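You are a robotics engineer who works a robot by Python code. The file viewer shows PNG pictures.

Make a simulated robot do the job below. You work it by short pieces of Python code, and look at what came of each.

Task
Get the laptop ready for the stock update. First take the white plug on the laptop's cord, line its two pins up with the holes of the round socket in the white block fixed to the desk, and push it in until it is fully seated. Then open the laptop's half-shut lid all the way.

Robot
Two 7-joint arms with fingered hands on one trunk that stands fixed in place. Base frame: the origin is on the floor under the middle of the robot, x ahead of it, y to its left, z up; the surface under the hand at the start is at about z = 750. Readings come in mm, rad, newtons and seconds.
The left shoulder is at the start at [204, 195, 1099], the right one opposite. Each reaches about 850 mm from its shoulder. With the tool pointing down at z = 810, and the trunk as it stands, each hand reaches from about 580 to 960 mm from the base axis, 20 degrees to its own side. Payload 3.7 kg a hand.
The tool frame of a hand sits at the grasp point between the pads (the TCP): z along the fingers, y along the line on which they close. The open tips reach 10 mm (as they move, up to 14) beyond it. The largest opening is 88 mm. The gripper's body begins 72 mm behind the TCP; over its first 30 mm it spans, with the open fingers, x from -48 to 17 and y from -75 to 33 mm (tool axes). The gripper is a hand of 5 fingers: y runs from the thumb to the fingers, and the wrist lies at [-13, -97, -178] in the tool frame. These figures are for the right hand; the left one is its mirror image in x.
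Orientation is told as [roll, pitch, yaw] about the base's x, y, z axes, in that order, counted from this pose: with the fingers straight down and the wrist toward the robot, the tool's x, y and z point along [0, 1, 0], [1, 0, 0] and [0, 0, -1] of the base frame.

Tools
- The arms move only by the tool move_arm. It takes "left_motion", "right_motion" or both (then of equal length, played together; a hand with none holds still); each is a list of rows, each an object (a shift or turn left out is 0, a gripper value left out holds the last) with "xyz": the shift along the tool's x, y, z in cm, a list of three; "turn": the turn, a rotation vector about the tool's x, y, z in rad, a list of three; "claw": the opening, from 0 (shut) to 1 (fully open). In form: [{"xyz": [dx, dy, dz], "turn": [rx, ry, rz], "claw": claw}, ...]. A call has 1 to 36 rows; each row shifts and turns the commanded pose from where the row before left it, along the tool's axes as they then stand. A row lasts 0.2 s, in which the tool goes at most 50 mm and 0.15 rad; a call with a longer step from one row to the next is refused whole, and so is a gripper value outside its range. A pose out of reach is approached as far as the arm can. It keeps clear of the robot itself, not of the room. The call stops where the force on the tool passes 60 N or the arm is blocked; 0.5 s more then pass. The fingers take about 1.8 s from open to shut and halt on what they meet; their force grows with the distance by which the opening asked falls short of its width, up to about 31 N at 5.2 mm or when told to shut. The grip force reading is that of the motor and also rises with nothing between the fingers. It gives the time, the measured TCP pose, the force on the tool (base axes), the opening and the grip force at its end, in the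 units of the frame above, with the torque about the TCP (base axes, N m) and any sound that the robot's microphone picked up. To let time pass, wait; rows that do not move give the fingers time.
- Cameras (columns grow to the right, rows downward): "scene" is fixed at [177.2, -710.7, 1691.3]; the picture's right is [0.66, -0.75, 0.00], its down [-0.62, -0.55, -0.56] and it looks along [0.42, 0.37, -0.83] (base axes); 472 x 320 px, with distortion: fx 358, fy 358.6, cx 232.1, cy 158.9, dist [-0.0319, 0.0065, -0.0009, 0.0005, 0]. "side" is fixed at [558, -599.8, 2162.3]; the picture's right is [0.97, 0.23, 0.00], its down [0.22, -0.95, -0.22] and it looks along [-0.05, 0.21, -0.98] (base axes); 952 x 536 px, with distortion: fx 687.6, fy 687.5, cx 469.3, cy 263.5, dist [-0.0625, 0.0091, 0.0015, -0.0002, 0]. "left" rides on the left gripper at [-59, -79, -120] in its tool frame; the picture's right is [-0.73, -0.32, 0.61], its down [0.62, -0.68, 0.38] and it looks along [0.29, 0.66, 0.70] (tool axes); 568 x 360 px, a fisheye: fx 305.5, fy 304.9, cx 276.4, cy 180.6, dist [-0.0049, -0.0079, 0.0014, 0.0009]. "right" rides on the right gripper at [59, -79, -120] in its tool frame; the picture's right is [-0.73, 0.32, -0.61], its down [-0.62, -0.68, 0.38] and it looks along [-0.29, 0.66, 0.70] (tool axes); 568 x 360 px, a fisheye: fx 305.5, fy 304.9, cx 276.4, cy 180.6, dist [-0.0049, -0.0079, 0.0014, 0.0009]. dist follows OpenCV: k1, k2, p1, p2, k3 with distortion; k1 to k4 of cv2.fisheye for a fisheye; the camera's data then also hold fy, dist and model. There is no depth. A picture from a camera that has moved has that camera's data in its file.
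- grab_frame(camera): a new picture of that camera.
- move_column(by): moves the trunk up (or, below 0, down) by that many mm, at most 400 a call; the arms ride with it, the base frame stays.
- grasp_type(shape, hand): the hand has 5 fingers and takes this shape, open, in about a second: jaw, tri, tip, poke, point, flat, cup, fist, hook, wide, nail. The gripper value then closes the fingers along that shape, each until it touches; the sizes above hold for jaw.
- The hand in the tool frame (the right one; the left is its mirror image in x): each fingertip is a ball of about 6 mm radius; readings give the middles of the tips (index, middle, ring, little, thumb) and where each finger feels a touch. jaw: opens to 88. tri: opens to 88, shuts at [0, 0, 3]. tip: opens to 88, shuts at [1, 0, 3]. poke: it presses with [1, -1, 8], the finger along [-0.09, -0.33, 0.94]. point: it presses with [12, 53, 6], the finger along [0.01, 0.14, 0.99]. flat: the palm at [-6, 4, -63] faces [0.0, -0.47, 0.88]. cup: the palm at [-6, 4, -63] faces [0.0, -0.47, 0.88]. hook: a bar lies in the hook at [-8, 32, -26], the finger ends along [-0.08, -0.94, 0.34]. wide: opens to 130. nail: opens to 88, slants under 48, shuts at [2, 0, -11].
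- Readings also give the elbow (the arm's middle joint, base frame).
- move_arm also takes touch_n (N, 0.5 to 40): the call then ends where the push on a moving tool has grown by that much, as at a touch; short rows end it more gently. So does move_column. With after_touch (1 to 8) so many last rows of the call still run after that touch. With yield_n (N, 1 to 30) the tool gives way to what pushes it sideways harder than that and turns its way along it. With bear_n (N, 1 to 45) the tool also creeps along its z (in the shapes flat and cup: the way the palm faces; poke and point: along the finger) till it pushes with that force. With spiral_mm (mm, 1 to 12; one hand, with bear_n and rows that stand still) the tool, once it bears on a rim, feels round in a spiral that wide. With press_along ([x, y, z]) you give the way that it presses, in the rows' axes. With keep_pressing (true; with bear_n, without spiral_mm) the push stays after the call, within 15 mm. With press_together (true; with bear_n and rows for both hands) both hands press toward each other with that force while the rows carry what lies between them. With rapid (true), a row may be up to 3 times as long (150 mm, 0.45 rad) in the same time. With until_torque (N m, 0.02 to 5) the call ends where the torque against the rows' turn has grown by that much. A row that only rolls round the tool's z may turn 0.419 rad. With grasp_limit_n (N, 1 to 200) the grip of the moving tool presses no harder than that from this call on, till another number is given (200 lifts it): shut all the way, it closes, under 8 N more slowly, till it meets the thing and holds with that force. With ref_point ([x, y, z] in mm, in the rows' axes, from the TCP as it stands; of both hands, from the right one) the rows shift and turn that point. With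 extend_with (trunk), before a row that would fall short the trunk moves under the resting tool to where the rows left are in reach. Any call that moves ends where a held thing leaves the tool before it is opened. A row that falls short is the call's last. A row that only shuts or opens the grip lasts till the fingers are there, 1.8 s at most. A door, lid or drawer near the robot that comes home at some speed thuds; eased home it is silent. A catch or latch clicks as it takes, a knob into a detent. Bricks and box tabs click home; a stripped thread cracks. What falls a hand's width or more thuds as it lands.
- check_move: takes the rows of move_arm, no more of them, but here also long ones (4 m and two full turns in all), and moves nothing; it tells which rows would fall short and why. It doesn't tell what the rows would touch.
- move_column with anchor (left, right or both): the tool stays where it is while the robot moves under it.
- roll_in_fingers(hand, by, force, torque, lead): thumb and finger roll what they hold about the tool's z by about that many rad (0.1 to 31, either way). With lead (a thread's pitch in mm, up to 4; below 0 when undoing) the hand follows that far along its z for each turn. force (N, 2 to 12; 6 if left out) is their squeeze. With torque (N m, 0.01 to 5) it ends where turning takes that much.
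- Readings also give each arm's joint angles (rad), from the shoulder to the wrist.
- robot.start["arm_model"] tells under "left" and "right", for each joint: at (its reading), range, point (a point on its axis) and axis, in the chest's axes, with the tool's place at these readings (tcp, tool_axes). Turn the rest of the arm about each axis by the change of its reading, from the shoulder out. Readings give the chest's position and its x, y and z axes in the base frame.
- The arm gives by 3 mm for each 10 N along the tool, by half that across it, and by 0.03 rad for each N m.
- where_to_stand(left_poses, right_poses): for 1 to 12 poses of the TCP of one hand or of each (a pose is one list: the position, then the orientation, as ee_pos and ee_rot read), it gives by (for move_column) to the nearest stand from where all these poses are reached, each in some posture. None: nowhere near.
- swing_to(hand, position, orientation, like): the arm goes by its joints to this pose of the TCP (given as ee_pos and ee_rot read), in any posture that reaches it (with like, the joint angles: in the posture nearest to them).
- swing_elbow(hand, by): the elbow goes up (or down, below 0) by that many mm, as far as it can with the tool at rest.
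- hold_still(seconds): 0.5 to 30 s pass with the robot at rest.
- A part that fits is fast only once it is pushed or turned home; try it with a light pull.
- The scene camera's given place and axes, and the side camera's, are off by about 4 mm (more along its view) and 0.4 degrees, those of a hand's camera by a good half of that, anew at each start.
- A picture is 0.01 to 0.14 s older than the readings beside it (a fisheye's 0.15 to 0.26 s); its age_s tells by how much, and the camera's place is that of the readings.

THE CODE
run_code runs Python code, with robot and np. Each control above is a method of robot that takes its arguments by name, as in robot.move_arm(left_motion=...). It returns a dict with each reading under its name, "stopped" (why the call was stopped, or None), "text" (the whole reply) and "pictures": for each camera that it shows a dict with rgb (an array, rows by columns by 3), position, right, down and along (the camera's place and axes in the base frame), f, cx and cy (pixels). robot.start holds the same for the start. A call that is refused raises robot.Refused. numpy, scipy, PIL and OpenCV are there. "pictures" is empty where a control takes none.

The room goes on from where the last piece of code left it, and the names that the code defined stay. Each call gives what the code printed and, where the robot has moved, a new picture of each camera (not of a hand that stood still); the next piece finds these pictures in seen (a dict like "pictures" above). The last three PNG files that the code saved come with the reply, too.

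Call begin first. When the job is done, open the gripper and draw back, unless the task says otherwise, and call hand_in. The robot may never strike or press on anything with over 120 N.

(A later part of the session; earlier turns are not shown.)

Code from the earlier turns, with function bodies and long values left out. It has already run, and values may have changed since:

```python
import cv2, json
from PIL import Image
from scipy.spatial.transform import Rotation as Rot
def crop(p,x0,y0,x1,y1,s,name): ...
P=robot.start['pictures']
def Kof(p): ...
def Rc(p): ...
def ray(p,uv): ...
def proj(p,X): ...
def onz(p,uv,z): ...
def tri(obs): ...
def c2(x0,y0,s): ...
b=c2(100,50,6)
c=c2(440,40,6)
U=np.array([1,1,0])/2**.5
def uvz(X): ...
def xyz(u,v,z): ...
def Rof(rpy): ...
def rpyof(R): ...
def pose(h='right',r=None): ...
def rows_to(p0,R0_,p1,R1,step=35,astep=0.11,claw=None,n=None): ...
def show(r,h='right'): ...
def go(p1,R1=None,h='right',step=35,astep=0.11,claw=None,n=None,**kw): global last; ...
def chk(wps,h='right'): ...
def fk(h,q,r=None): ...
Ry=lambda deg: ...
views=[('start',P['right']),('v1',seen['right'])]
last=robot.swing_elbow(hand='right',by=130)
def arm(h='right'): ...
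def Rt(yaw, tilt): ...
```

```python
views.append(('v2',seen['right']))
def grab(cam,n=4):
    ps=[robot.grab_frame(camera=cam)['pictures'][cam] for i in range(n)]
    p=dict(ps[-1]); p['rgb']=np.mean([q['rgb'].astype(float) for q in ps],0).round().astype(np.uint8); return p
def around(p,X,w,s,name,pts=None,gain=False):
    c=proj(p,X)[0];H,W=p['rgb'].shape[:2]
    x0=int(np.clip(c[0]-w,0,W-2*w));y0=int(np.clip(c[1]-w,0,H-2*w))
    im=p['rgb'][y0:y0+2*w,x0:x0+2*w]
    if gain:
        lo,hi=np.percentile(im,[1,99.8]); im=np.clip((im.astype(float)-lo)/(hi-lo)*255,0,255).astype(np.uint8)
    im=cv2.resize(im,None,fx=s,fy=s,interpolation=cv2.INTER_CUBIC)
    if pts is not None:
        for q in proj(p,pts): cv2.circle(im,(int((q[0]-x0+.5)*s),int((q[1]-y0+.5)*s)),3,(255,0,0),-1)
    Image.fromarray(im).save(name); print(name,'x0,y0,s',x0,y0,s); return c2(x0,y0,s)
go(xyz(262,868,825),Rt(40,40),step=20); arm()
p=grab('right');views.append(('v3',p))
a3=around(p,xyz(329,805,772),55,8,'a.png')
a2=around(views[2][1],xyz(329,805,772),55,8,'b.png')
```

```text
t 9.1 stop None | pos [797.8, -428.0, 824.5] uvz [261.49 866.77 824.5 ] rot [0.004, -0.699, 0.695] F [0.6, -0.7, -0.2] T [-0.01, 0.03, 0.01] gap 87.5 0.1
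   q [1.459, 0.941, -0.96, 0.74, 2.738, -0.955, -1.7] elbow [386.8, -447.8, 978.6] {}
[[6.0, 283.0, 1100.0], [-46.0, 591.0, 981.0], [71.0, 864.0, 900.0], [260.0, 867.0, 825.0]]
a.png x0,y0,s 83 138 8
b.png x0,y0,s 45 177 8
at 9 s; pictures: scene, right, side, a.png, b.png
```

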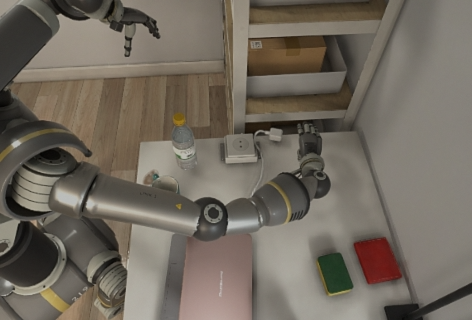

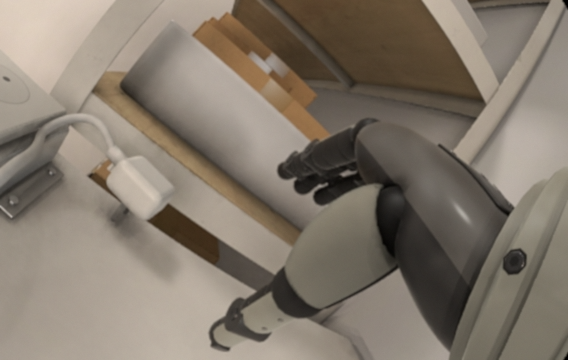

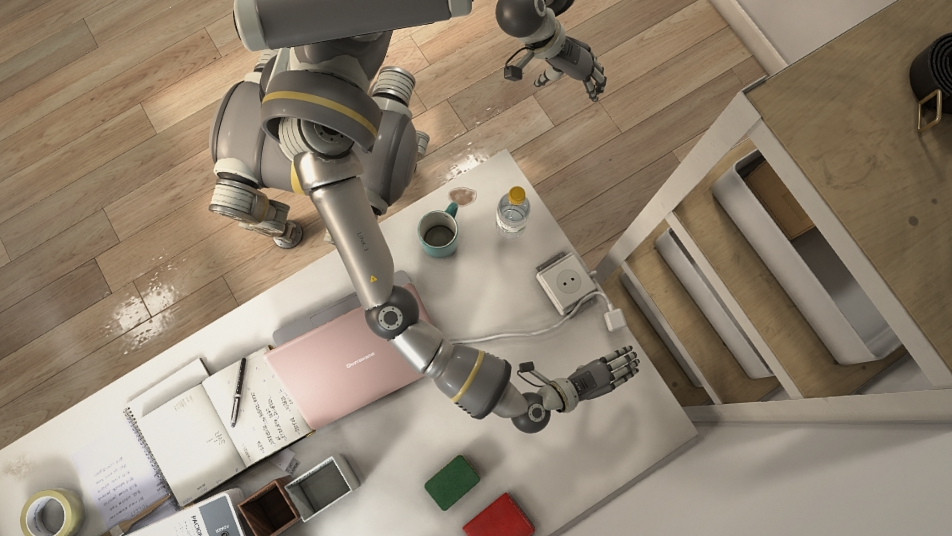

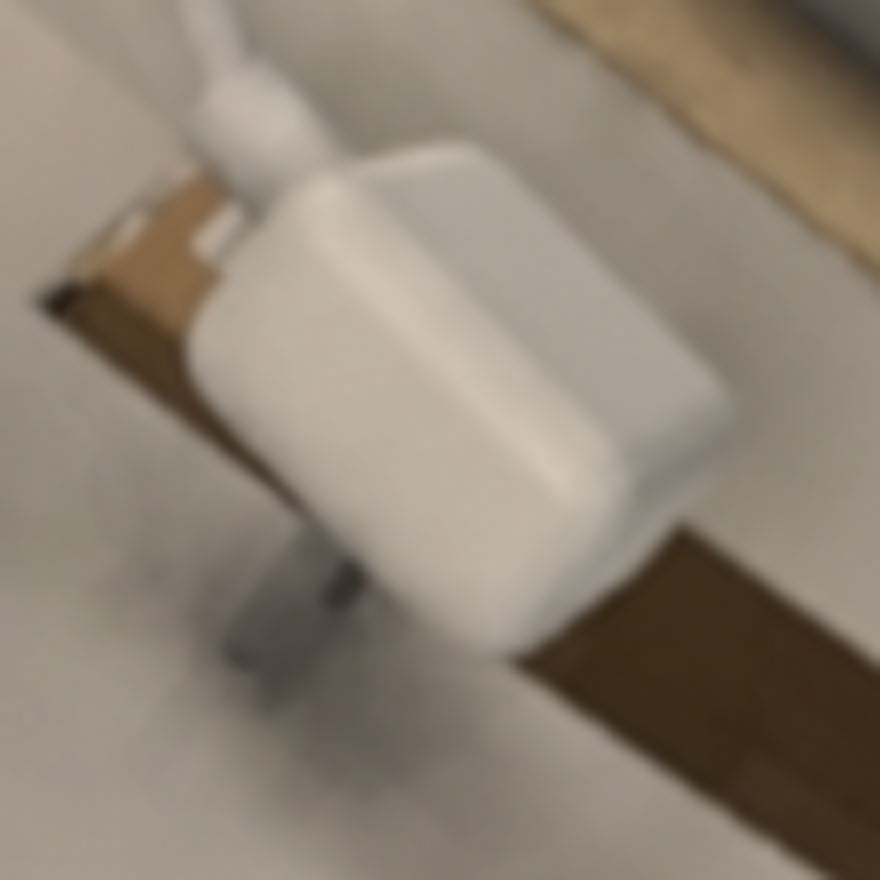

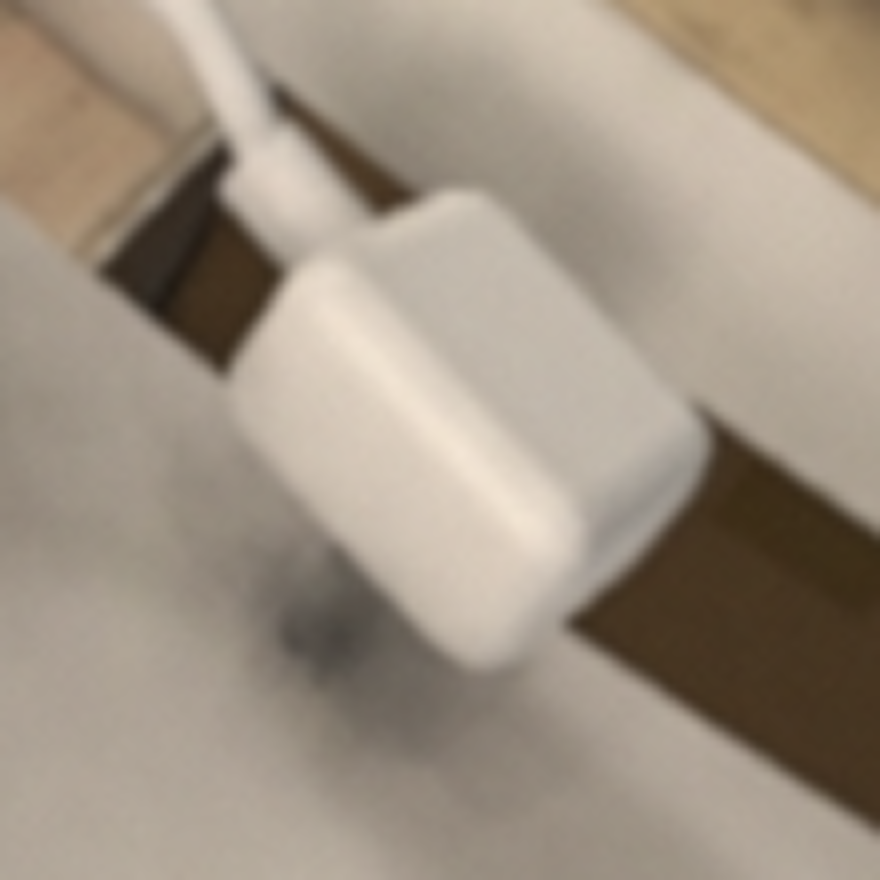

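```python
go(xyz(250,860,900),Rt(40,30)); arm()
go(xyz(270,820,880),Rt(36,0)); arm()
last=robot.grasp_type(shape='tri',hand='right'); print(last['right_fingertips'])
last=robot.swing_elbow(hand='right',by=50); show(last); arm()
p=grab('right');views.append(('v4',p))
around(p,xyz(329,805,772),55,8,'a.png')
go(xyz(260,760,890),Rt(10,0)); arm()
p=grab('right');views.append(('v5',p))
around(p,xyz(329,805,772),55,8,'b.png')
go(xyz(260,780,880),Rt(60,0)); arm()
p=grab('right');views.append(('v6',p))
Image.fromarray(np.vstack([v[1]['rgb'] for v in views[-3:]])).save('c.png')
```

```text
t 10.1 stop None | pos [784.0, -431.5, 900.1] uvz [249.26 859.49 900.1 ] rot [0.001, -0.521, 0.7] F [0.1, 1.0, 0.8] T [-0.01, -0.03, 0.0] gap 87.5 0.0
   q [1.56, 1.1, -0.942, 1.033, 2.367, -0.895, -1.26] elbow [362.5, -480.2, 1022.4] {}
[[5.0, 282.0, 1099.0], [-87.0, 594.0, 1021.0], [74.0, 857.0, 1005.0], [247.0, 860.0, 899.0]]
t 11.4 stop None | pos [772.2, -388.5, 879.9] uvz [271.32 820.74 879.9 ] rot [0.001, -0.001, 0.624] F [1.1, -0.2, -0.1] T [0.0, 0.01, 0.01] gap 87.5 0.1
   q [1.887, 1.051, -1.314, 1.206, 1.782, -1.011, -0.581] elbow [393.6, -471.3, 1058.6] {}
[[7.0, 283.0, 1098.0], [-55.0, 609.0, 1061.0], [173.0, 818.0, 1058.0], [271.0, 821.0, 881.0]]
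[[6.6, 48.8, 2.1], [-7.1, 50.3, 2.8], [-20.6, -6.6, -43.9], [-30.4, -7.3, -47.9], [-0.2, -50.7, 0.5]]
t 13.6 stop None | pos [774.0, -389.0, 880.8] uvz [272.24 822.37 880.8 ] rot [0.002, -0.003, 0.626] F [0.1, 0.0, 0.0] T [-0.02, 0.02, 0.02] gap 86.5 0.0
   q [2.204, 1.045, -1.843, 1.201, 2.07, -0.845, -0.661] elbow [397.3, -468.1, 1107.1] {}
[[6.0, 283.0, 1099.0], [-51.0, 612.0, 1106.0], [173.0, 818.0, 1057.0], [271.0, 821.0, 880.0]]
a.png x0,y0,s 139 145 8
t 15.2 stop None | pos [719.4, -352.8, 889.1] uvz [259.23 758.16 889.1 ] rot [-0.004, -0.002, 0.171] F [0.3, 0.5, 0.0] T [0.0, 0.01, 0.0] gap 86.5 0.1
   q [2.433, 1.203, -2.065, 1.724, 1.374, -0.752, 0.456] elbow [344.5, -498.1, 1130.7] {}
[[6.0, 283.0, 1099.0], [-107.0, 596.0, 1130.0], [171.0, 713.0, 1066.0], [258.0, 759.0, 888.0]]
b.png x0,y0,s 169 142 8
t 17.2 stop None | pos [735.2, -367.6, 881.2] uvz [259.93 779.8  881.2 ] rot [-0.002, 0.0, 1.05] F [-0.1, -0.7, 1.3] T [-0.01, 0.01, 0.03] gap 86.5 0.1
   q [2.19, 1.051, -1.826, 1.199, 2.255, -1.054, -1.119] elbow [395.1, -469.1, 1106.3] {}
[[5.0, 281.0, 1099.0], [-55.0, 610.0, 1105.0], [169.0, 818.0, 1057.0], [259.0, 780.0, 879.0]]
at 17 s; pictures: scene, right, side, a.png, b.png, c.png
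```

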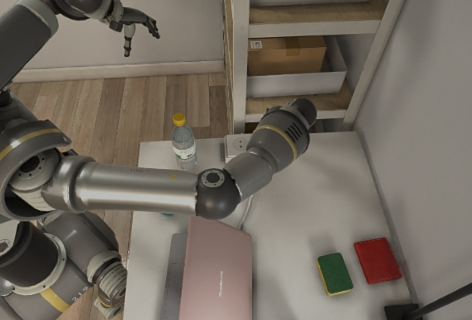

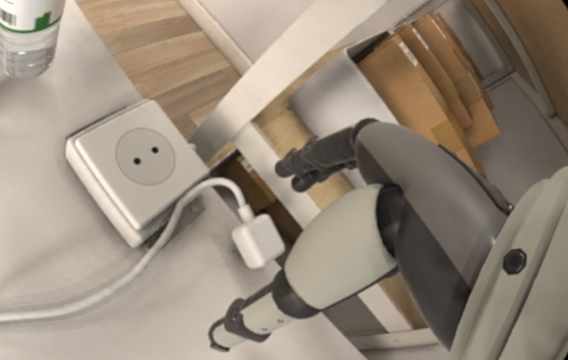

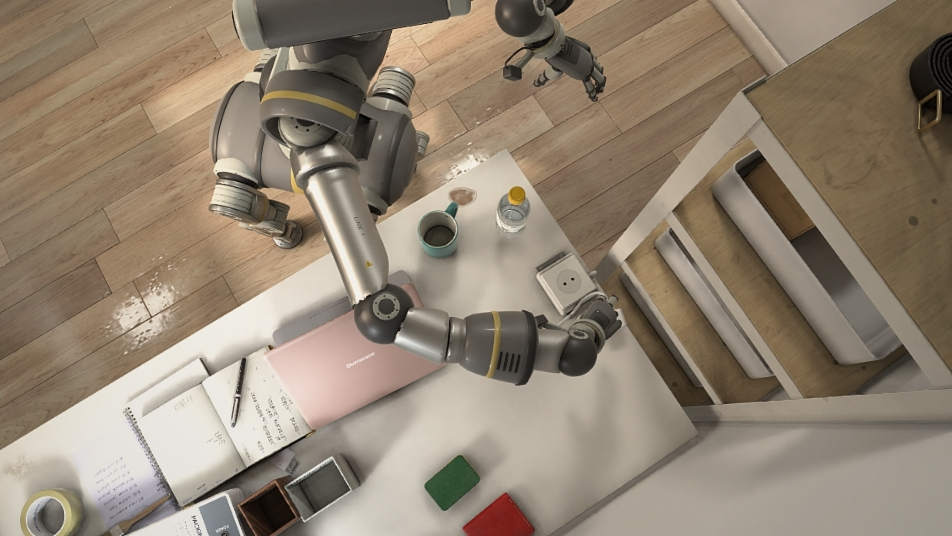

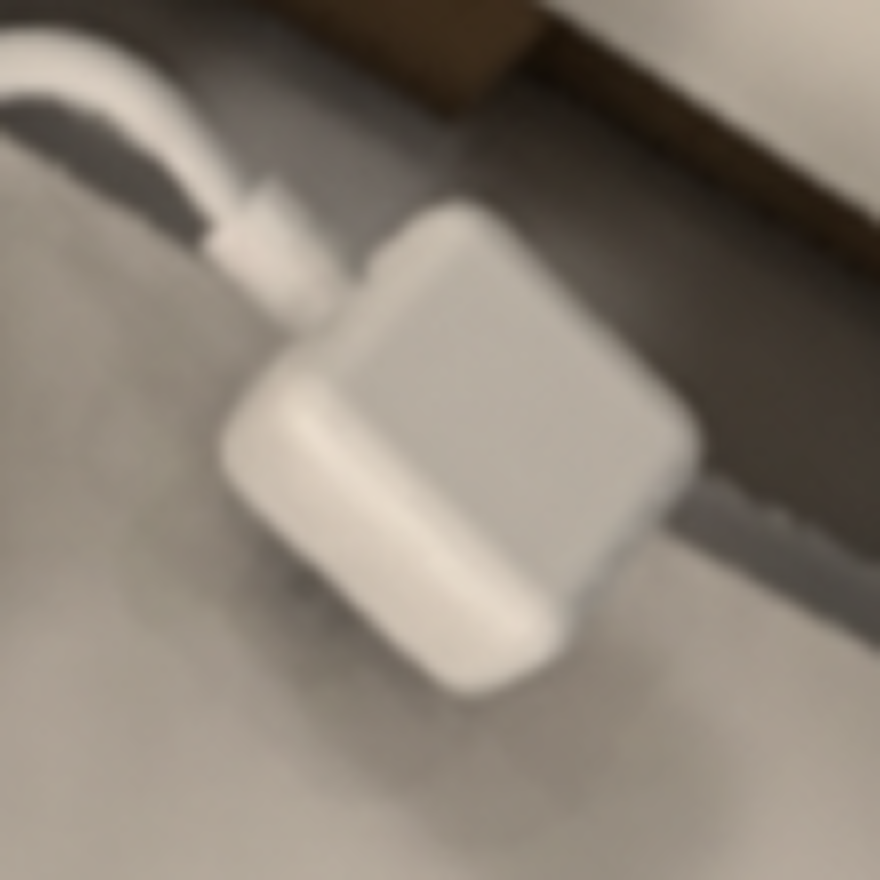

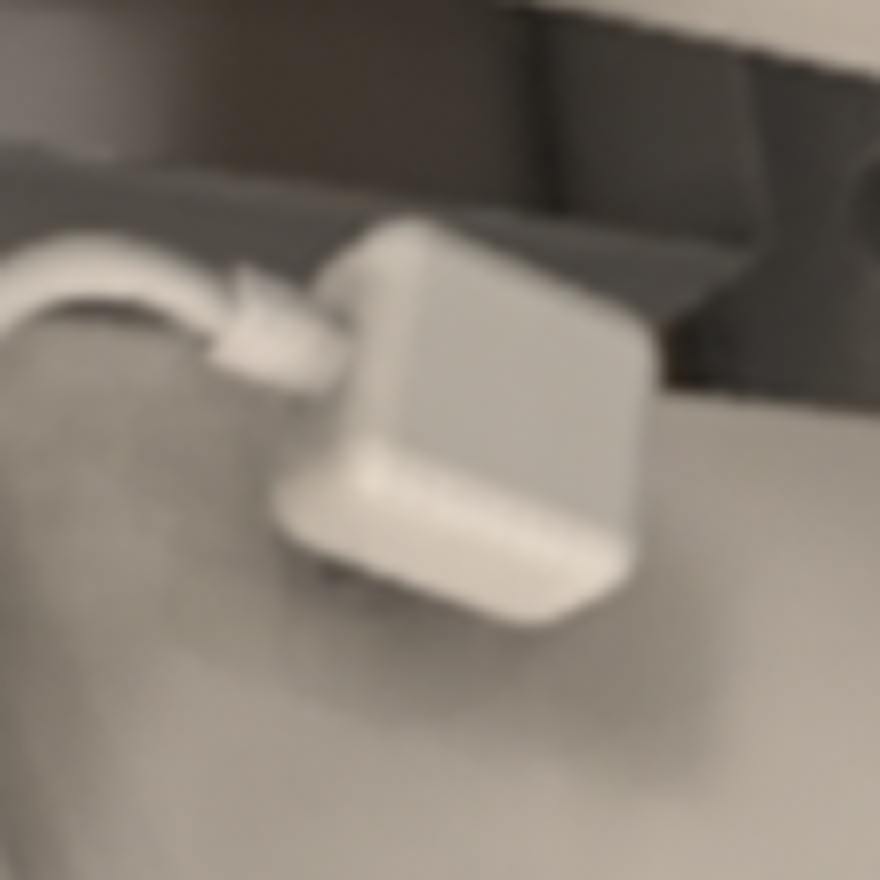

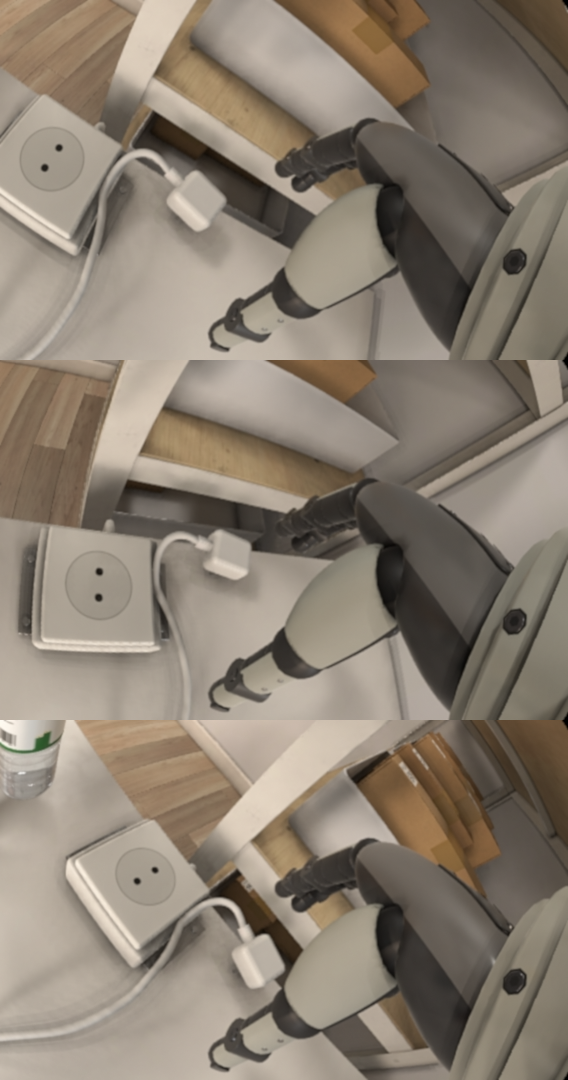

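```python
from scipy.optimize import least_squares
VW=dict(views)
def blob(p,uv,w=4):
    g=p['rgb'].astype(float).mean(2);x,y=int(round(uv[0])),int(round(uv[1]))
    sub=g[y-w:y+w+1,x-w:x+w+1]; iy,ix=np.unravel_index(sub.argmin(),sub.shape); x+=ix-w;y+=iy-w
    w2=w+2; sub=g[y-w2:y+w2+1,x-w2:x+w2+1]; bg=np.percentile(sub,70); wt=np.clip(bg-sub-0.25*(bg-sub.min()),0,None)
    yy,xx=np.mgrid[-w2:w2+1,-w2:w2+1]; return (x+(wt*xx).sum()/wt.sum(),y+(wt*yy).sum()/wt.sum())
hobs={'start':[b(363,260),b(371,312)],'v1':[(103,112),(92,125)],'v4':[(59,148),(45,168)],'v5':[(99,211),(99,237)],'v6':[(155,150),(137,161)]}
hobs={k:[blob(VW[k],uv,2 if k=='start' else 4) for uv in v] for k,v in hobs.items()}
print(hobs)
sil={'v3':(c2(83,138,8),[(400,152),(455,140),(500,165),(600,270),(700,370),(735,415),(710,470),(640,565),(570,625),(500,658),(440,635),(370,575),(280,485),(205,400),(188,350),(220,285),(265,225)]),
'v2':(c2(45,177,8),[(400,210),(460,188),(505,210),(600,310),(690,405),(712,445),(690,505),(620,582),(560,628),(490,670),(440,645),(340,540),(245,435),(228,390),(265,310)]),
'v1':(c2(130,100,7),[(470,300),(520,278),(560,310),(640,400),(677,450),(640,505),(570,570),(505,610),(470,590),(400,510),(348,435),(380,385)]),
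'v4':(c2(139,145,8),[(380,255),(455,200),(510,235),(600,328),(680,405),(703,450),(670,515),(565,640),(520,677),(470,695),(420,670),(330,585),(240,495),(220,450),(255,385)]),
'v5':(c2(169,142,8),[(340,260),(410,217),(460,235),(550,277),(635,320),(660,365),(634,560),(590,602),(535,627),(470,610),(380,575),(295,540),(272,505)])}
def corr(p,cc):
    q=dict(p);R=Rc(p);q['position']=p['position']+R.T@cc[:3]
    R2=Rot.from_rotvec(cc[3:6]).as_matrix()@R;q['right'],q['down'],q['along']=R2;return q
def raybox(o,d,half):
    ts=np.linspace(-40,40,321)+(-o@d);pts=o+ts[:,None]*d
    qq=np.abs(pts)-half; dist=np.linalg.norm(np.maximum(qq,0),axis=1)+np.minimum(qq.max(1),0)
    return dist.min()
keys=['start','v1','v2','v3','v4','v5','v6']
def res(x):
    cc=x[:6];H=x[6:12].reshape(2,3);c=x[12:15];Rb=Rof(x[15:18]);dims=x[18:21];r=x[21];dv=x[22:].reshape(-1,6)
    out=list(cc[:3]/2.5*.3)+list(cc[3:]/.004*.3)
    cams={k:corr(VW[k],cc+dv[i]) for i,k in enumerate(keys)}
    out+=list((dv/np.array([.4,.4,.4,.0015,.0015,.0015])*.3).ravel())
    for k,v in hobs.items(): out+=list((proj(cams[k],H)-np.array(v)).ravel())
    for k,(f,pts) in sil.items():
        for uv in pts:
            o,d=ray(cams[k],f(*uv)); out.append(raybox(Rb.T@(o-c),Rb.T@d,dims/2-r)-r)
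    return np.array(out)
x0=np.r_[np.zeros(6),700,-276,786.6,686.6,-289.5,786.6,802,-337,780,0,0,.63,34,34,22,4,np.zeros(6*len(keys))]
sol=least_squares(res,x0,x_scale='jac',diff_step=None);x=sol.x
np.set_printoptions(precision=3,suppress=True)
print('cc',x[:6]);print('holes',x[6:12],uvz(x[6:9]),uvz(x[9:12]),np.linalg.norm(x[6:9]-x[9:12]));print('plug c',x[12:15],uvz(x[12:15]),'rpy',np.degrees(x[15:18]),'dims',x[18:22]);print('rms',np.sqrt(np.mean(sol.fun**2)),np.abs(sol.fun).max())
CC=x[:6].copy();HO=x[6:12].reshape(2,3).copy();PC=x[12:15].copy();PR=Rof(x[15:18]);PD=x[18:22].copy()
print(PR)
pins=[PC+PR@np.array([0,s*9.5,PD[2]/2+l]) for s in(-1,1) for l in (0,6,12,19)]
print(np.array(pins))
around(corr(VW['v3'],CC),PC,55,8,'a.png',pins)
```

```text
{'start': [(np.float64(160.11731368659676), np.float64(92.88381977897421)), (np.float64(161.34036271615352), np.float64(101.43821172501055))], 'v1': [(np.float64(102.70579793340987), np.float64(112.77382319173364)), (np.float64(91.28461326727222), np.float64(125.06330856041839))], 'v4': [(np.float64(58.57719657707605), np.float64(147.40195251295648)), (np.float64(44.28212546946724), np.float64(167.38725831130895))], 'v5': [(np.float64(98.86144984577285), np.float64(211.32073719472422)), (np.float64(98.24745124692842), np.float64(237.16097662989492))], 'v6': [(np.float64(154.53216265888275), np.float64(149.63442678651407)), (np.float64(136.73605493879103), np.float64(160.72541461958144))]}
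cc [ 3.943 -0.078  2.441  0.003  0.002 -0.002]
holes [ 700.837 -276.107  787.958  687.293 -289.686  787.871] [300.329 690.803 787.958] [281.151 690.828 787.871] 19.17843350982953
plug c [ 803.491 -339.158  780.307] [328.333 807.974 780.307] rpy [ 2.01   7.325 30.013] dims [40.607 35.253 26.76   5.922]
rms 0.24898203141449088 0.8636501052591008
[[-0.496  0.859 -0.128]
 [ 0.868  0.496 -0.033]
 [ 0.035 -0.128 -0.991]]
[[ 793.621 -344.317  768.256]
 [ 792.853 -344.517  762.308]
 [ 792.086 -344.717  756.361]
 [ 791.191 -344.951  749.422]
 [ 809.939 -334.891  765.833]
 [ 809.171 -335.091  759.886]
 [ 808.404 -335.291  753.938]
 [ 807.509 -335.525  747.   ]]
a.png x0,y0,s 86 131 8
at 17 s; pictures: a.png
```

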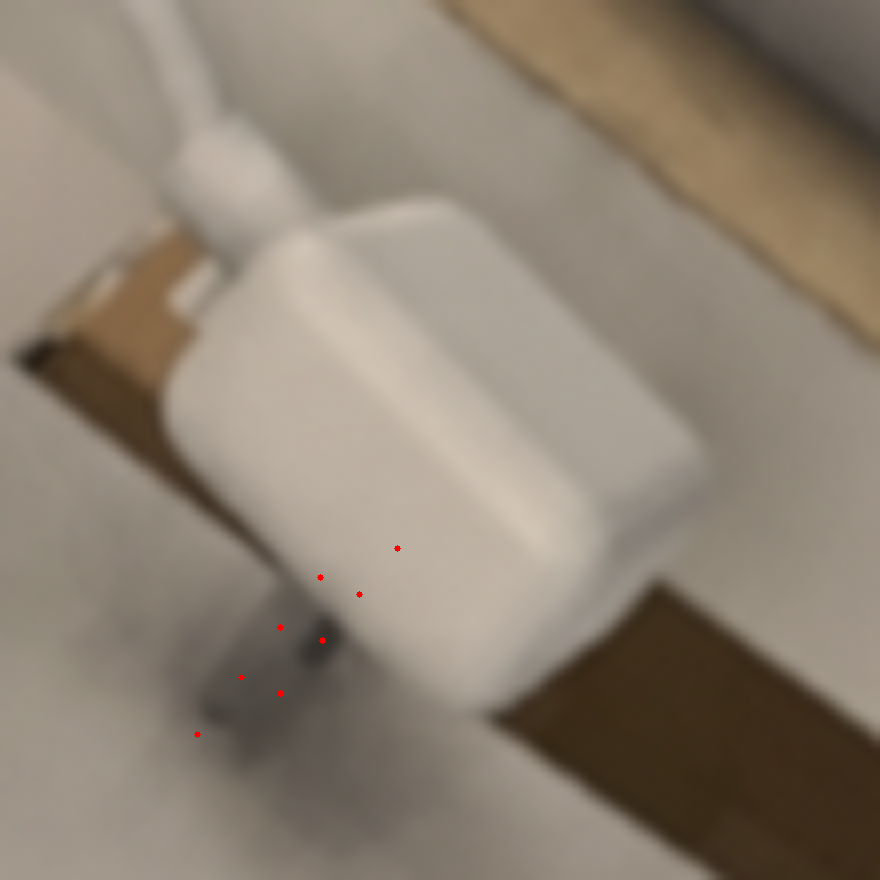

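```python
chk([(xyz(440,500,980),Rt(-30,25)),(xyz(450,570,860),Rt(-45,35))],'left')
go(xyz(440,500,980),Rt(-30,25),'left'); arm('left')
```

```text
every row is in reach
left fingertips at the last pose, as now bent (base frame): [[748.0, -117.0, 887.0], [759.0, -108.0, 886.0], [767.0, -97.0, 889.0], [769.0, -80.0, 901.0], [694.0, -56.0, 831.0]]
t 19.0 stop None | pos [666.6, -41.4, 981.1] uvz [442.083 500.632 981.1  ] rot [0.004, -0.444, -0.525] F [0.2, 0.1, -0.2] T [0.01, 0.04, -0.03] gap 87.8 0.0
   q [1.948, 0.583, -1.381, 2.155, 0.538, -1.185, 1.152] elbow [494.3, 356.0, 1051.7] {}
[[282.0, 6.0, 1100.0], [600.0, 99.0, 1055.0], [410.0, 339.0, 1101.0], [441.0, 500.0, 982.0]]
at 19 s; pictures: scene, left, side
```

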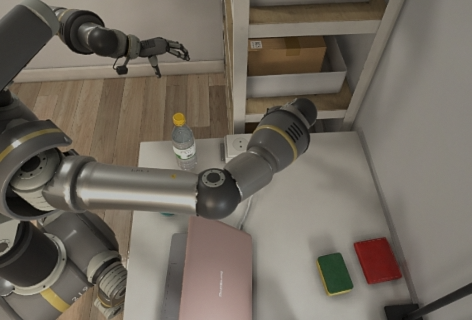

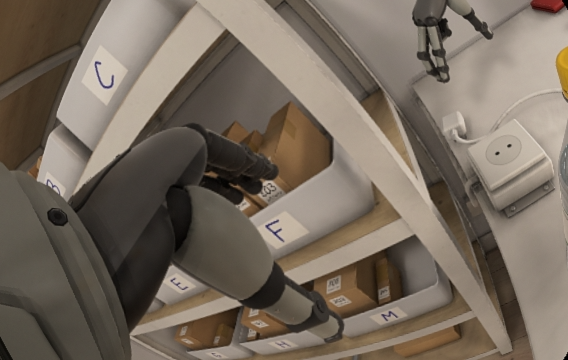

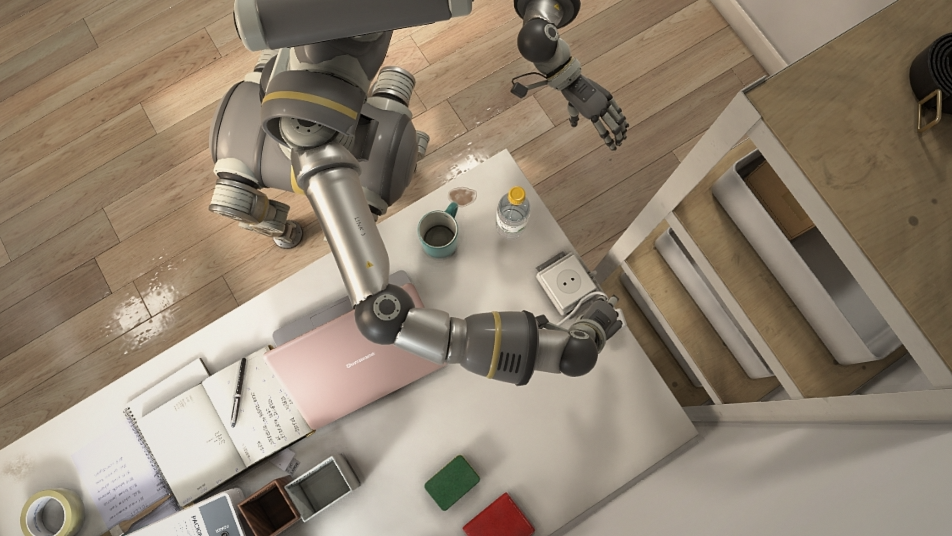

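```python
L1=seen['left']
def onu(p,uv,u):
    o,d=ray(p,uv); return uvz(o+d*(u-o@U)/(d@U))
print('post front',onu(P['scene'],(233,100),402),onu(P['side'],(742,92),402))
last=robot.grasp_type(shape='fist',hand='left'); print(last['left_fingertips'])
chk([(xyz(430,560,860),Rt(-58,22)),(xyz(425,590,790),Rt(-58,22))],'left')
go(xyz(430,560,860),Rt(-58,22),'left'); arm('left')
```

```text
post front [402.    676.603 862.338] [ 402.     683.937 1488.926]
[[-5.1, -4.6, -47.7], [8.8, -6.8, -43.5], [21.2, -9.6, -49.1], [30.8, -7.5, -52.1], [-18.6, 17.7, -16.9]]
every row is in reach
left fingertips at the last pose, as now bent (base frame): [[701.0, -102.0, 831.0], [711.0, -94.0, 826.0], [720.0, -83.0, 832.0], [728.0, -78.0, 834.0], [706.0, -135.0, 811.0]]
t 22.1 stop None | pos [698.9, -93.0, 859.4] uvz [428.436 559.958 859.4  ] rot [0.002, -0.385, -1.014] F [0.4, -0.1, 1.2] T [0.02, -0.01, 0.01] gap 80.6 0.1
   q [1.948, 0.489, -1.679, 1.726, 0.883, -0.443, 0.59] elbow [508.4, 324.5, 1040.3] {}
[[282.0, 6.0, 1100.0], [588.0, 128.0, 1044.0], [476.0, 410.0, 989.0], [428.0, 560.0, 860.0]]
at 22 s; pictures: scene, left, side
```

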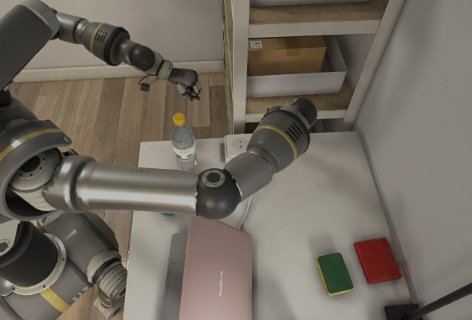

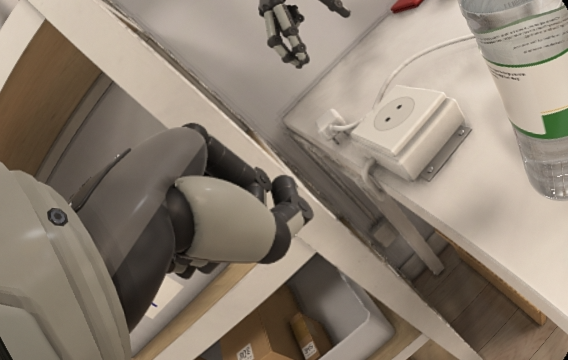

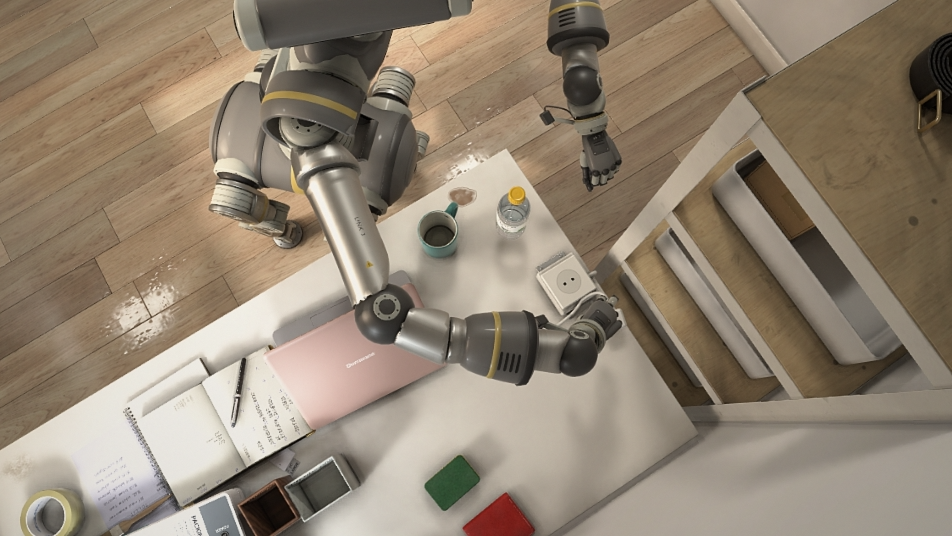

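```python
L2=grab('left')
go(xyz(420,600,775),Rt(-60,17),'left',step=20); arm('left')
L3=grab('left')
for p,nm in((L2,'a.png'),(L3,'b.png')):
    around(p,PC,32,14,nm,pins,gain=True)
```

```text
t 23.5 stop None | pos [720.7, -126.6, 775.0] uvz [420.092 599.132 775.   ] rot [-0.001, -0.295, -1.051] F [0.2, -0.5, -0.7] T [0.01, 0.03, 0.03] gap 80.6 0.1
   q [1.906, 0.284, -1.822, 1.41, 1.063, -0.318, 0.405] elbow [521.7, 259.3, 1021.8] {}
[[282.0, 6.0, 1100.0], [554.0, 185.0, 1023.0], [470.0, 462.0, 917.0], [420.0, 598.0, 775.0]]
a.png x0,y0,s 295 92 14
b.png x0,y0,s 239 44 14
at 23 s; pictures: scene, left, side, a.png, b.png
```

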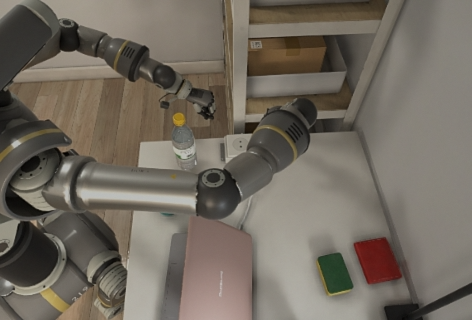

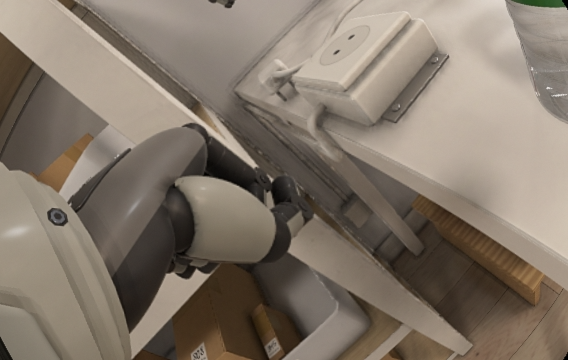

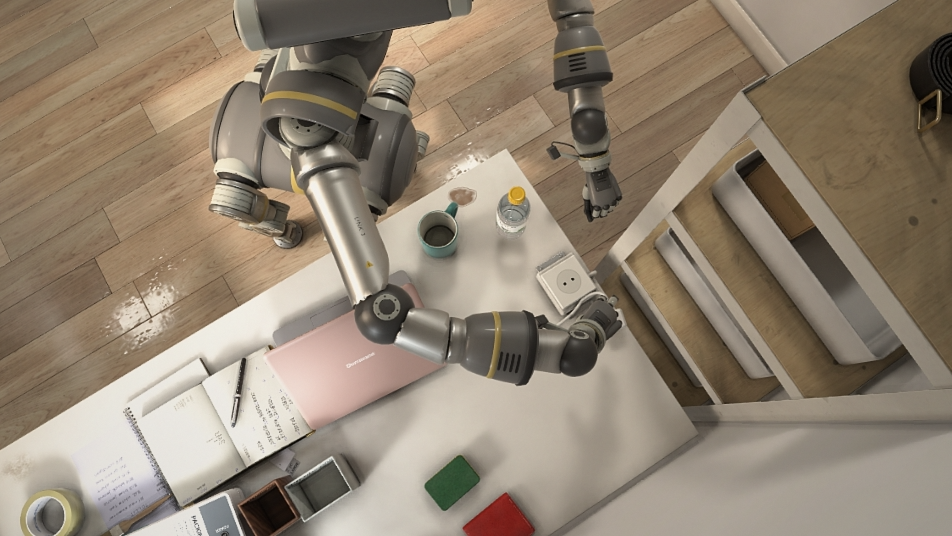

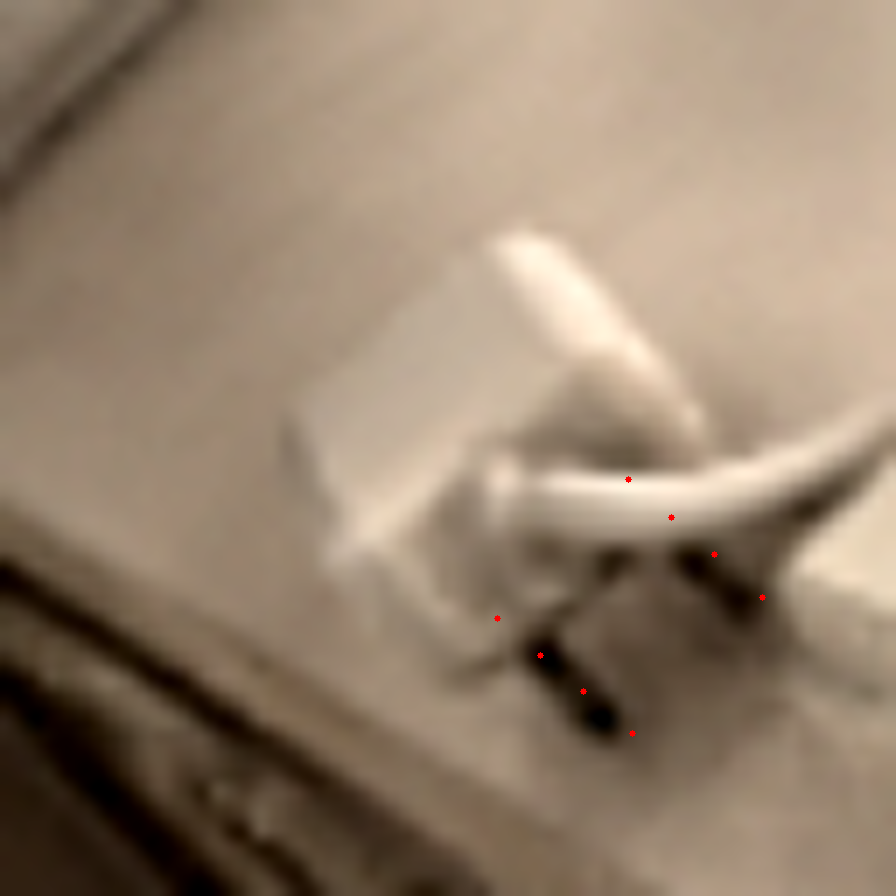

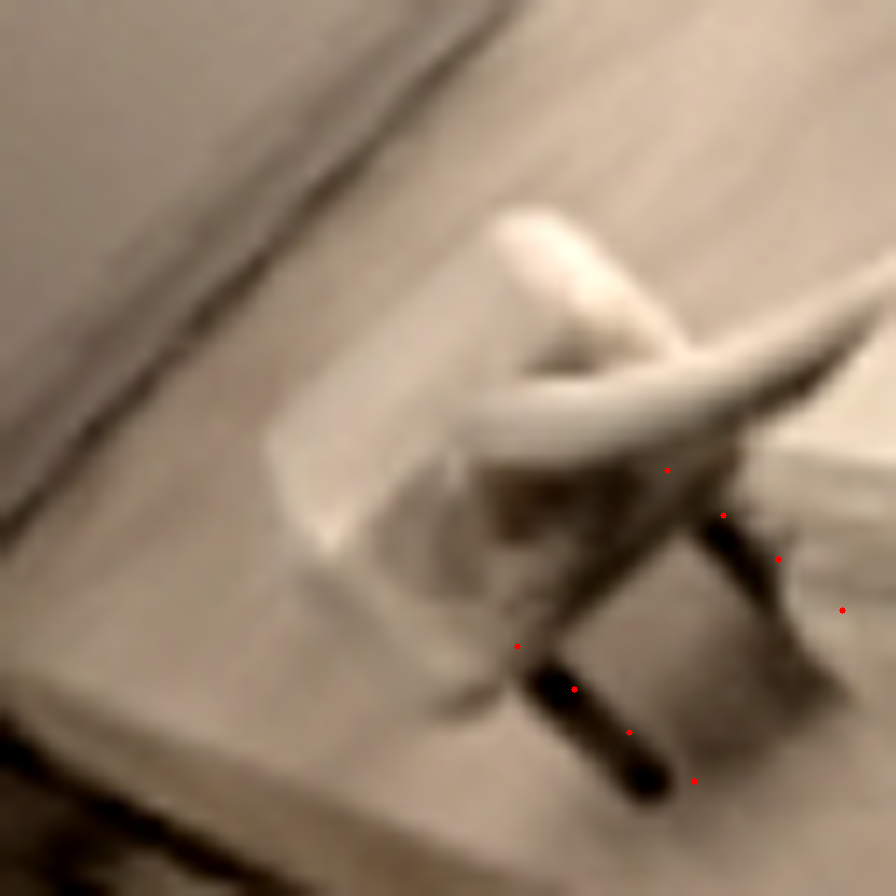

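```python
VW.update(L0=P['left'],L1=L1,L2=L2,L3=L3)
for k,v in dict(L0=[c(385,511),c(454,511)],L1=[(498,152),(508,146)],L2=[(388,119),(399,106)],L3=[(336,52),(351,37)]).items() if False else []: pass
cL=c2(440,40,6)
for k,v in dict(L0=[cL(385,511),cL(454,511)],L1=[(498,152),(508,146)],L2=[(388,119),(399,106)],L3=[(336,52),(351,37)]).items():
    hobs[k]=[blob(VW[k],uv,3) for uv in v]; print(k,np.array(hobs[k]).ravel(),proj(VW[k],HO).ravel())
fL2=c2(295,92,14);fL3=c2(239,44,14)
sil['L3']=(fL3,[(520,208),(560,220),(620,280),(680,345),(400,305),(300,400),(265,435),(460,715)])
sil['L2']=(fL2,[(520,230),(560,245),(630,325),(700,410),(400,315),(285,420),(470,680)])
sil['L0']=(cL,[(235,120),(280,123),(325,135),(330,180),(318,235),(300,265),(200,205),(213,160)])
pinobs=[('L2',1,fL2(540,655),0),('L2',1,fL2(598,718),1),('L2',-1,fL2(690,565),0),('L2',-1,fL2(745,605),1),('L3',1,fL3(548,680),0),('L3',1,fL3(648,780),1),('L3',-1,fL3(712,528),0),('L3',-1,fL3(760,585),0)]
keys=['start','v1','v2','v3','v4','v5','v6','L0','L1','L2','L3']
def res(x):
    cc=x[:6];H=x[6:12].reshape(2,3);c=x[12:15];Rb=Rof(x[15:18]);dims=x[18:21];r=x[21];cl=x[22:28];pl=x[28];dv=x[29:].reshape(-1,6)
    out=list(cc[:3]/2.5*.3)+list(cc[3:]/.004*.3)+list(cl[:3]/2.5*.3)+list(cl[3:]/.004*.3)
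    cams={k:corr(VW[k],(cl if k[0]=='L' else cc)+dv[i]) for i,k in enumerate(keys)}
    out+=list((dv/np.array([.4,.4,.4,.0015,.0015,.0015])*.3).ravel())
    for k,v in hobs.items(): out+=list((proj(cams[k],H)-np.array(v)).ravel())
    for k,(f,pts) in sil.items():
        for uv in pts:
            o,d=ray(cams[k],f(*uv)); out.append(raybox(Rb.T@(o-c),Rb.T@d,dims/2-r)-r)
    for k,s,uv,tip in pinobs:
        T=c+Rb@np.array([0,s*9.55,dims[2]/2+pl]);B=c+Rb@np.array([0,s*9.55,dims[2]/2]);t,b_=proj(cams[k],[T,B])
        if tip: out+=list(2*(t-uv))
        else:
            e=(t-b_)/np.linalg.norm(t-b_);w=np.array(uv)-b_;out.append(2*(e[0]*w[1]-e[1]*w[0]))
    return np.array(out)
x0=np.r_[x[:22],np.zeros(6),17,np.zeros(6*len(keys))];x0[15:17]=0
sol=least_squares(res,x0,x_scale='jac',max_nfev=25);x=sol.x
print('cc',x[:6],'cl',x[22:28]);print('holes',x[6:12],uvz(x[6:9]),uvz(x[9:12]),np.linalg.norm(x[6:9]-x[9:12]));print('plug c',x[12:15],uvz(x[12:15]),'rpy',np.degrees(x[15:18]),'dims',x[18:22],x[28]);print('rms',np.sqrt(np.mean(sol.fun**2)),np.abs(sol.fun).max())
CC=x[:6].copy();CL=x[22:28].copy();HO=x[6:12].reshape(2,3).copy();PC=x[12:15].copy();PR=Rof(x[15:18]);PD=x[18:22].copy();PL=x[28]
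print(PR)
pins=[PC+PR@np.array([0,s*9.5,PD[2]/2+l]) for s in(-1,1) for l in (0,6,12,PL)]
print(np.array(pins))
around(corr(VW['v3'],CC),PC,55,8,'a.png',pins)
around(corr(L3,CL),PC,32,14,'b.png',pins,gain=True)
```

```text
L0 [503.761 124.65  515.08  124.665] [503.648 123.963 515.165 124.046]
L1 [496.888 152.99  508.803 145.271] [498.132 154.196 510.188 146.387]
L2 [387.309 118.988 398.839 106.422] [386.251 120.125 397.926 107.441]
L3 [336.238  51.689 350.801  36.655] [334.767  52.265 349.729  37.003]
cc [ 3.971  0.892  2.955  0.002  0.001 -0.001] cl [-3.041  3.156 -4.391 -0.004 -0.001  0.004]
holes [ 701.01  -277.25   788.067  687.449 -290.87   788.126] [299.644 691.734 788.067] [280.424 691.775 788.126] 19.220241517554197
plug c [ 803.559 -340.06   780.375] [327.743 808.661 780.375] rpy [ 2.61  -0.999 30.215] dims [40.329 36.174 23.305  5.467] 18.104243210496826
rms 0.3311653862804435 2.1231571438321604
[[-0.503  0.864 -0.008]
 [ 0.863  0.503  0.048]
 [ 0.046  0.017 -0.999]]
[[ 795.259 -344.28   768.571]
 [ 795.212 -343.991  762.578]
 [ 795.165 -343.702  756.585]
 [ 795.117 -343.409  750.488]
 [ 811.675 -334.719  768.902]
 [ 811.628 -334.431  762.909]
 [ 811.581 -334.142  756.916]
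 [ 811.533 -333.848  750.819]]
a.png x0,y0,s 86 131 8
b.png x0,y0,s 242 43 14
at 23 s; pictures: a.png, b.png
```

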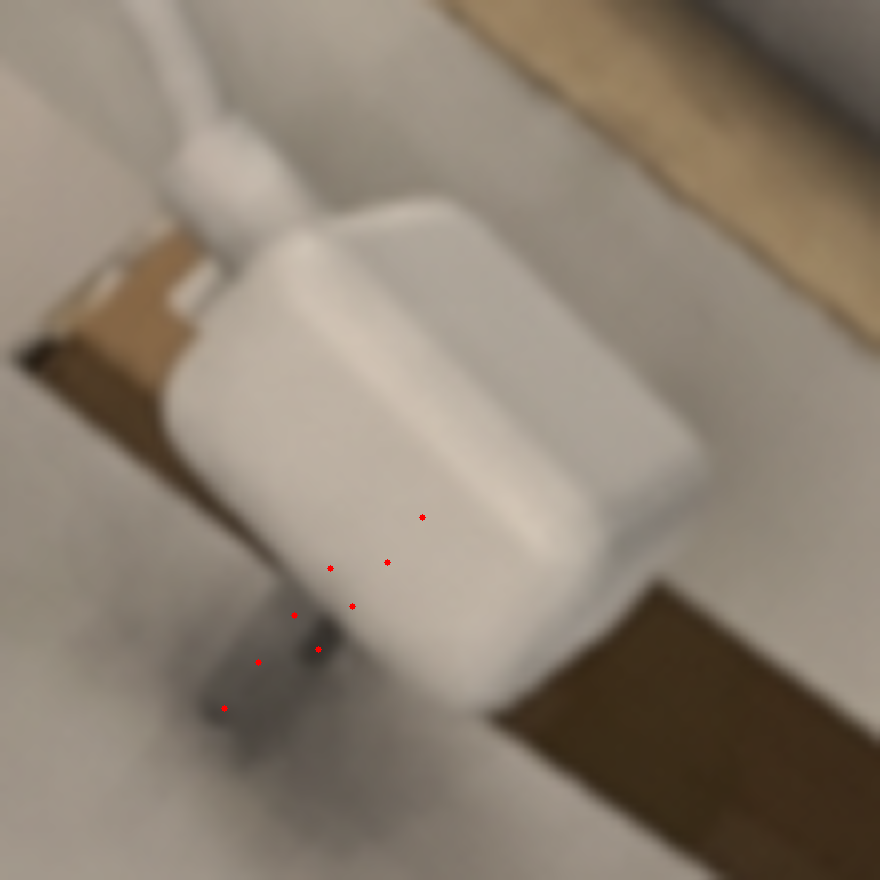

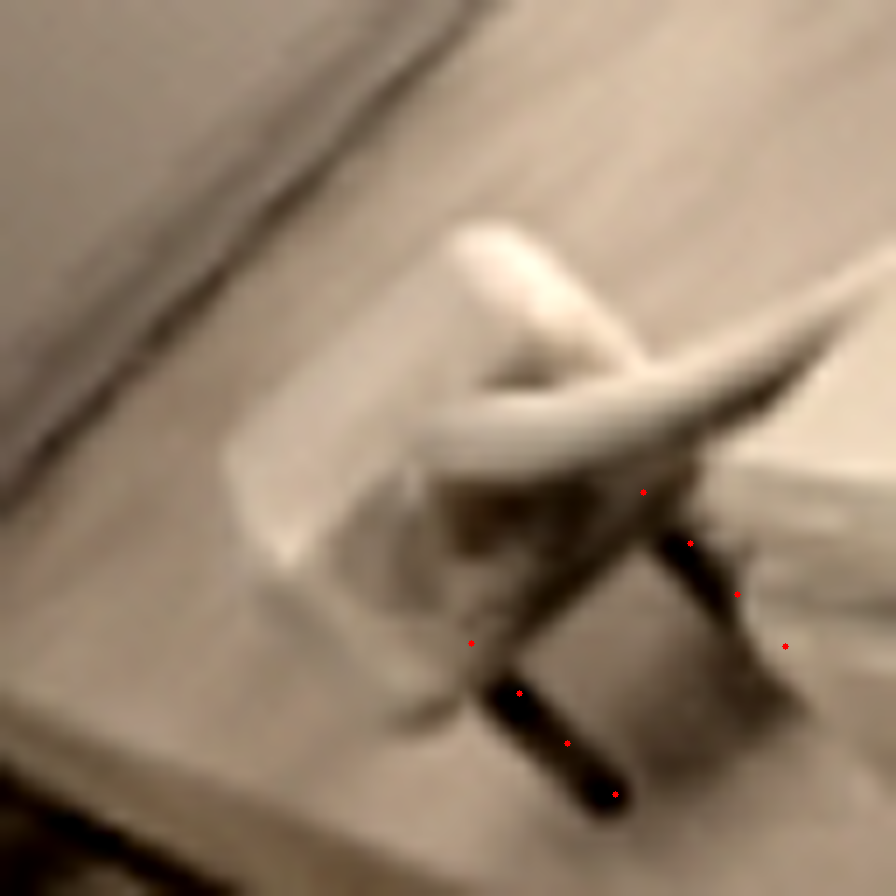

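```python
RG=Ry(30.2)
go([790,-348,870],RG,claw=0.7); arm()
go([PC[0],PC[1],825],RG,step=15); arm()
print(last['right_fingertips'])
def tips(h='right'):
    p,R=pose(h); return np.array(last[h+'_fingertips'])@R.T+p
print(tips(), (tips()-PC)@PR)
pL=corr(grab('left',2),CL)
Image.fromarray(cv2.resize(pL['rgb'][0:160,180:420],None,fx=4,fy=4,interpolation=cv2.INTER_CUBIC)).save('a.png')
```

```text
t 24.9 stop None | pos [791.2, -347.8, 870.0] uvz [313.531 805.395 870.   ] rot [0.008, -0.003, 0.525] F [-0.6, -0.1, -0.1] T [0.01, -0.01, 0.0] gap 62.7 0.0
   q [2.267, 0.963, -1.984, 1.246, 2.021, -0.71, -0.431] elbow [415.6, -452.3, 1119.1] {}
[[7.0, 282.0, 1100.0], [-25.0, 614.0, 1118.0], [215.0, 794.0, 1047.0], [314.0, 805.0, 870.0]]
t 26.2 stop None | pos [802.7, -340.3, 823.8] uvz [326.966 808.223 823.8  ] rot [-0.003, 0.002, 0.528] F [-0.4, -0.3, 0.1] T [0.03, 0.03, -0.02] gap 62.7 0.1
   q [2.171, 0.895, -1.991, 1.164, 2.056, -0.632, -0.485] elbow [433.6, -438.4, 1097.0] {}
[[7.0, 282.0, 1099.0], [-2.0, 616.0, 1098.0], [230.0, 795.0, 1002.0], [327.0, 808.0, 823.0]]
[[6.9, 36.8, 3.5], [-7.3, 36.6, 2.6], [-20.8, -6.4, -46.0], [-30.4, -6.8, -51.9], [0.0, -37.0, 2.6]]
[[ 831.011 -315.812  820.206]
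 [ 837.993 -328.176  821.149]
 [ 807.661 -361.326  869.875]
 [ 812.153 -369.799  875.804]
 [ 770.738 -358.95   821.274]] [[  8.916  36.614 -38.833]
 [ -5.224  36.442 -40.425]
 [-16.339  -5.597 -90.449]
 [-25.641  -5.875 -96.815]
 [  2.085 -37.15  -41.501]]
at 26 s; pictures: scene, right, side, a.png
```

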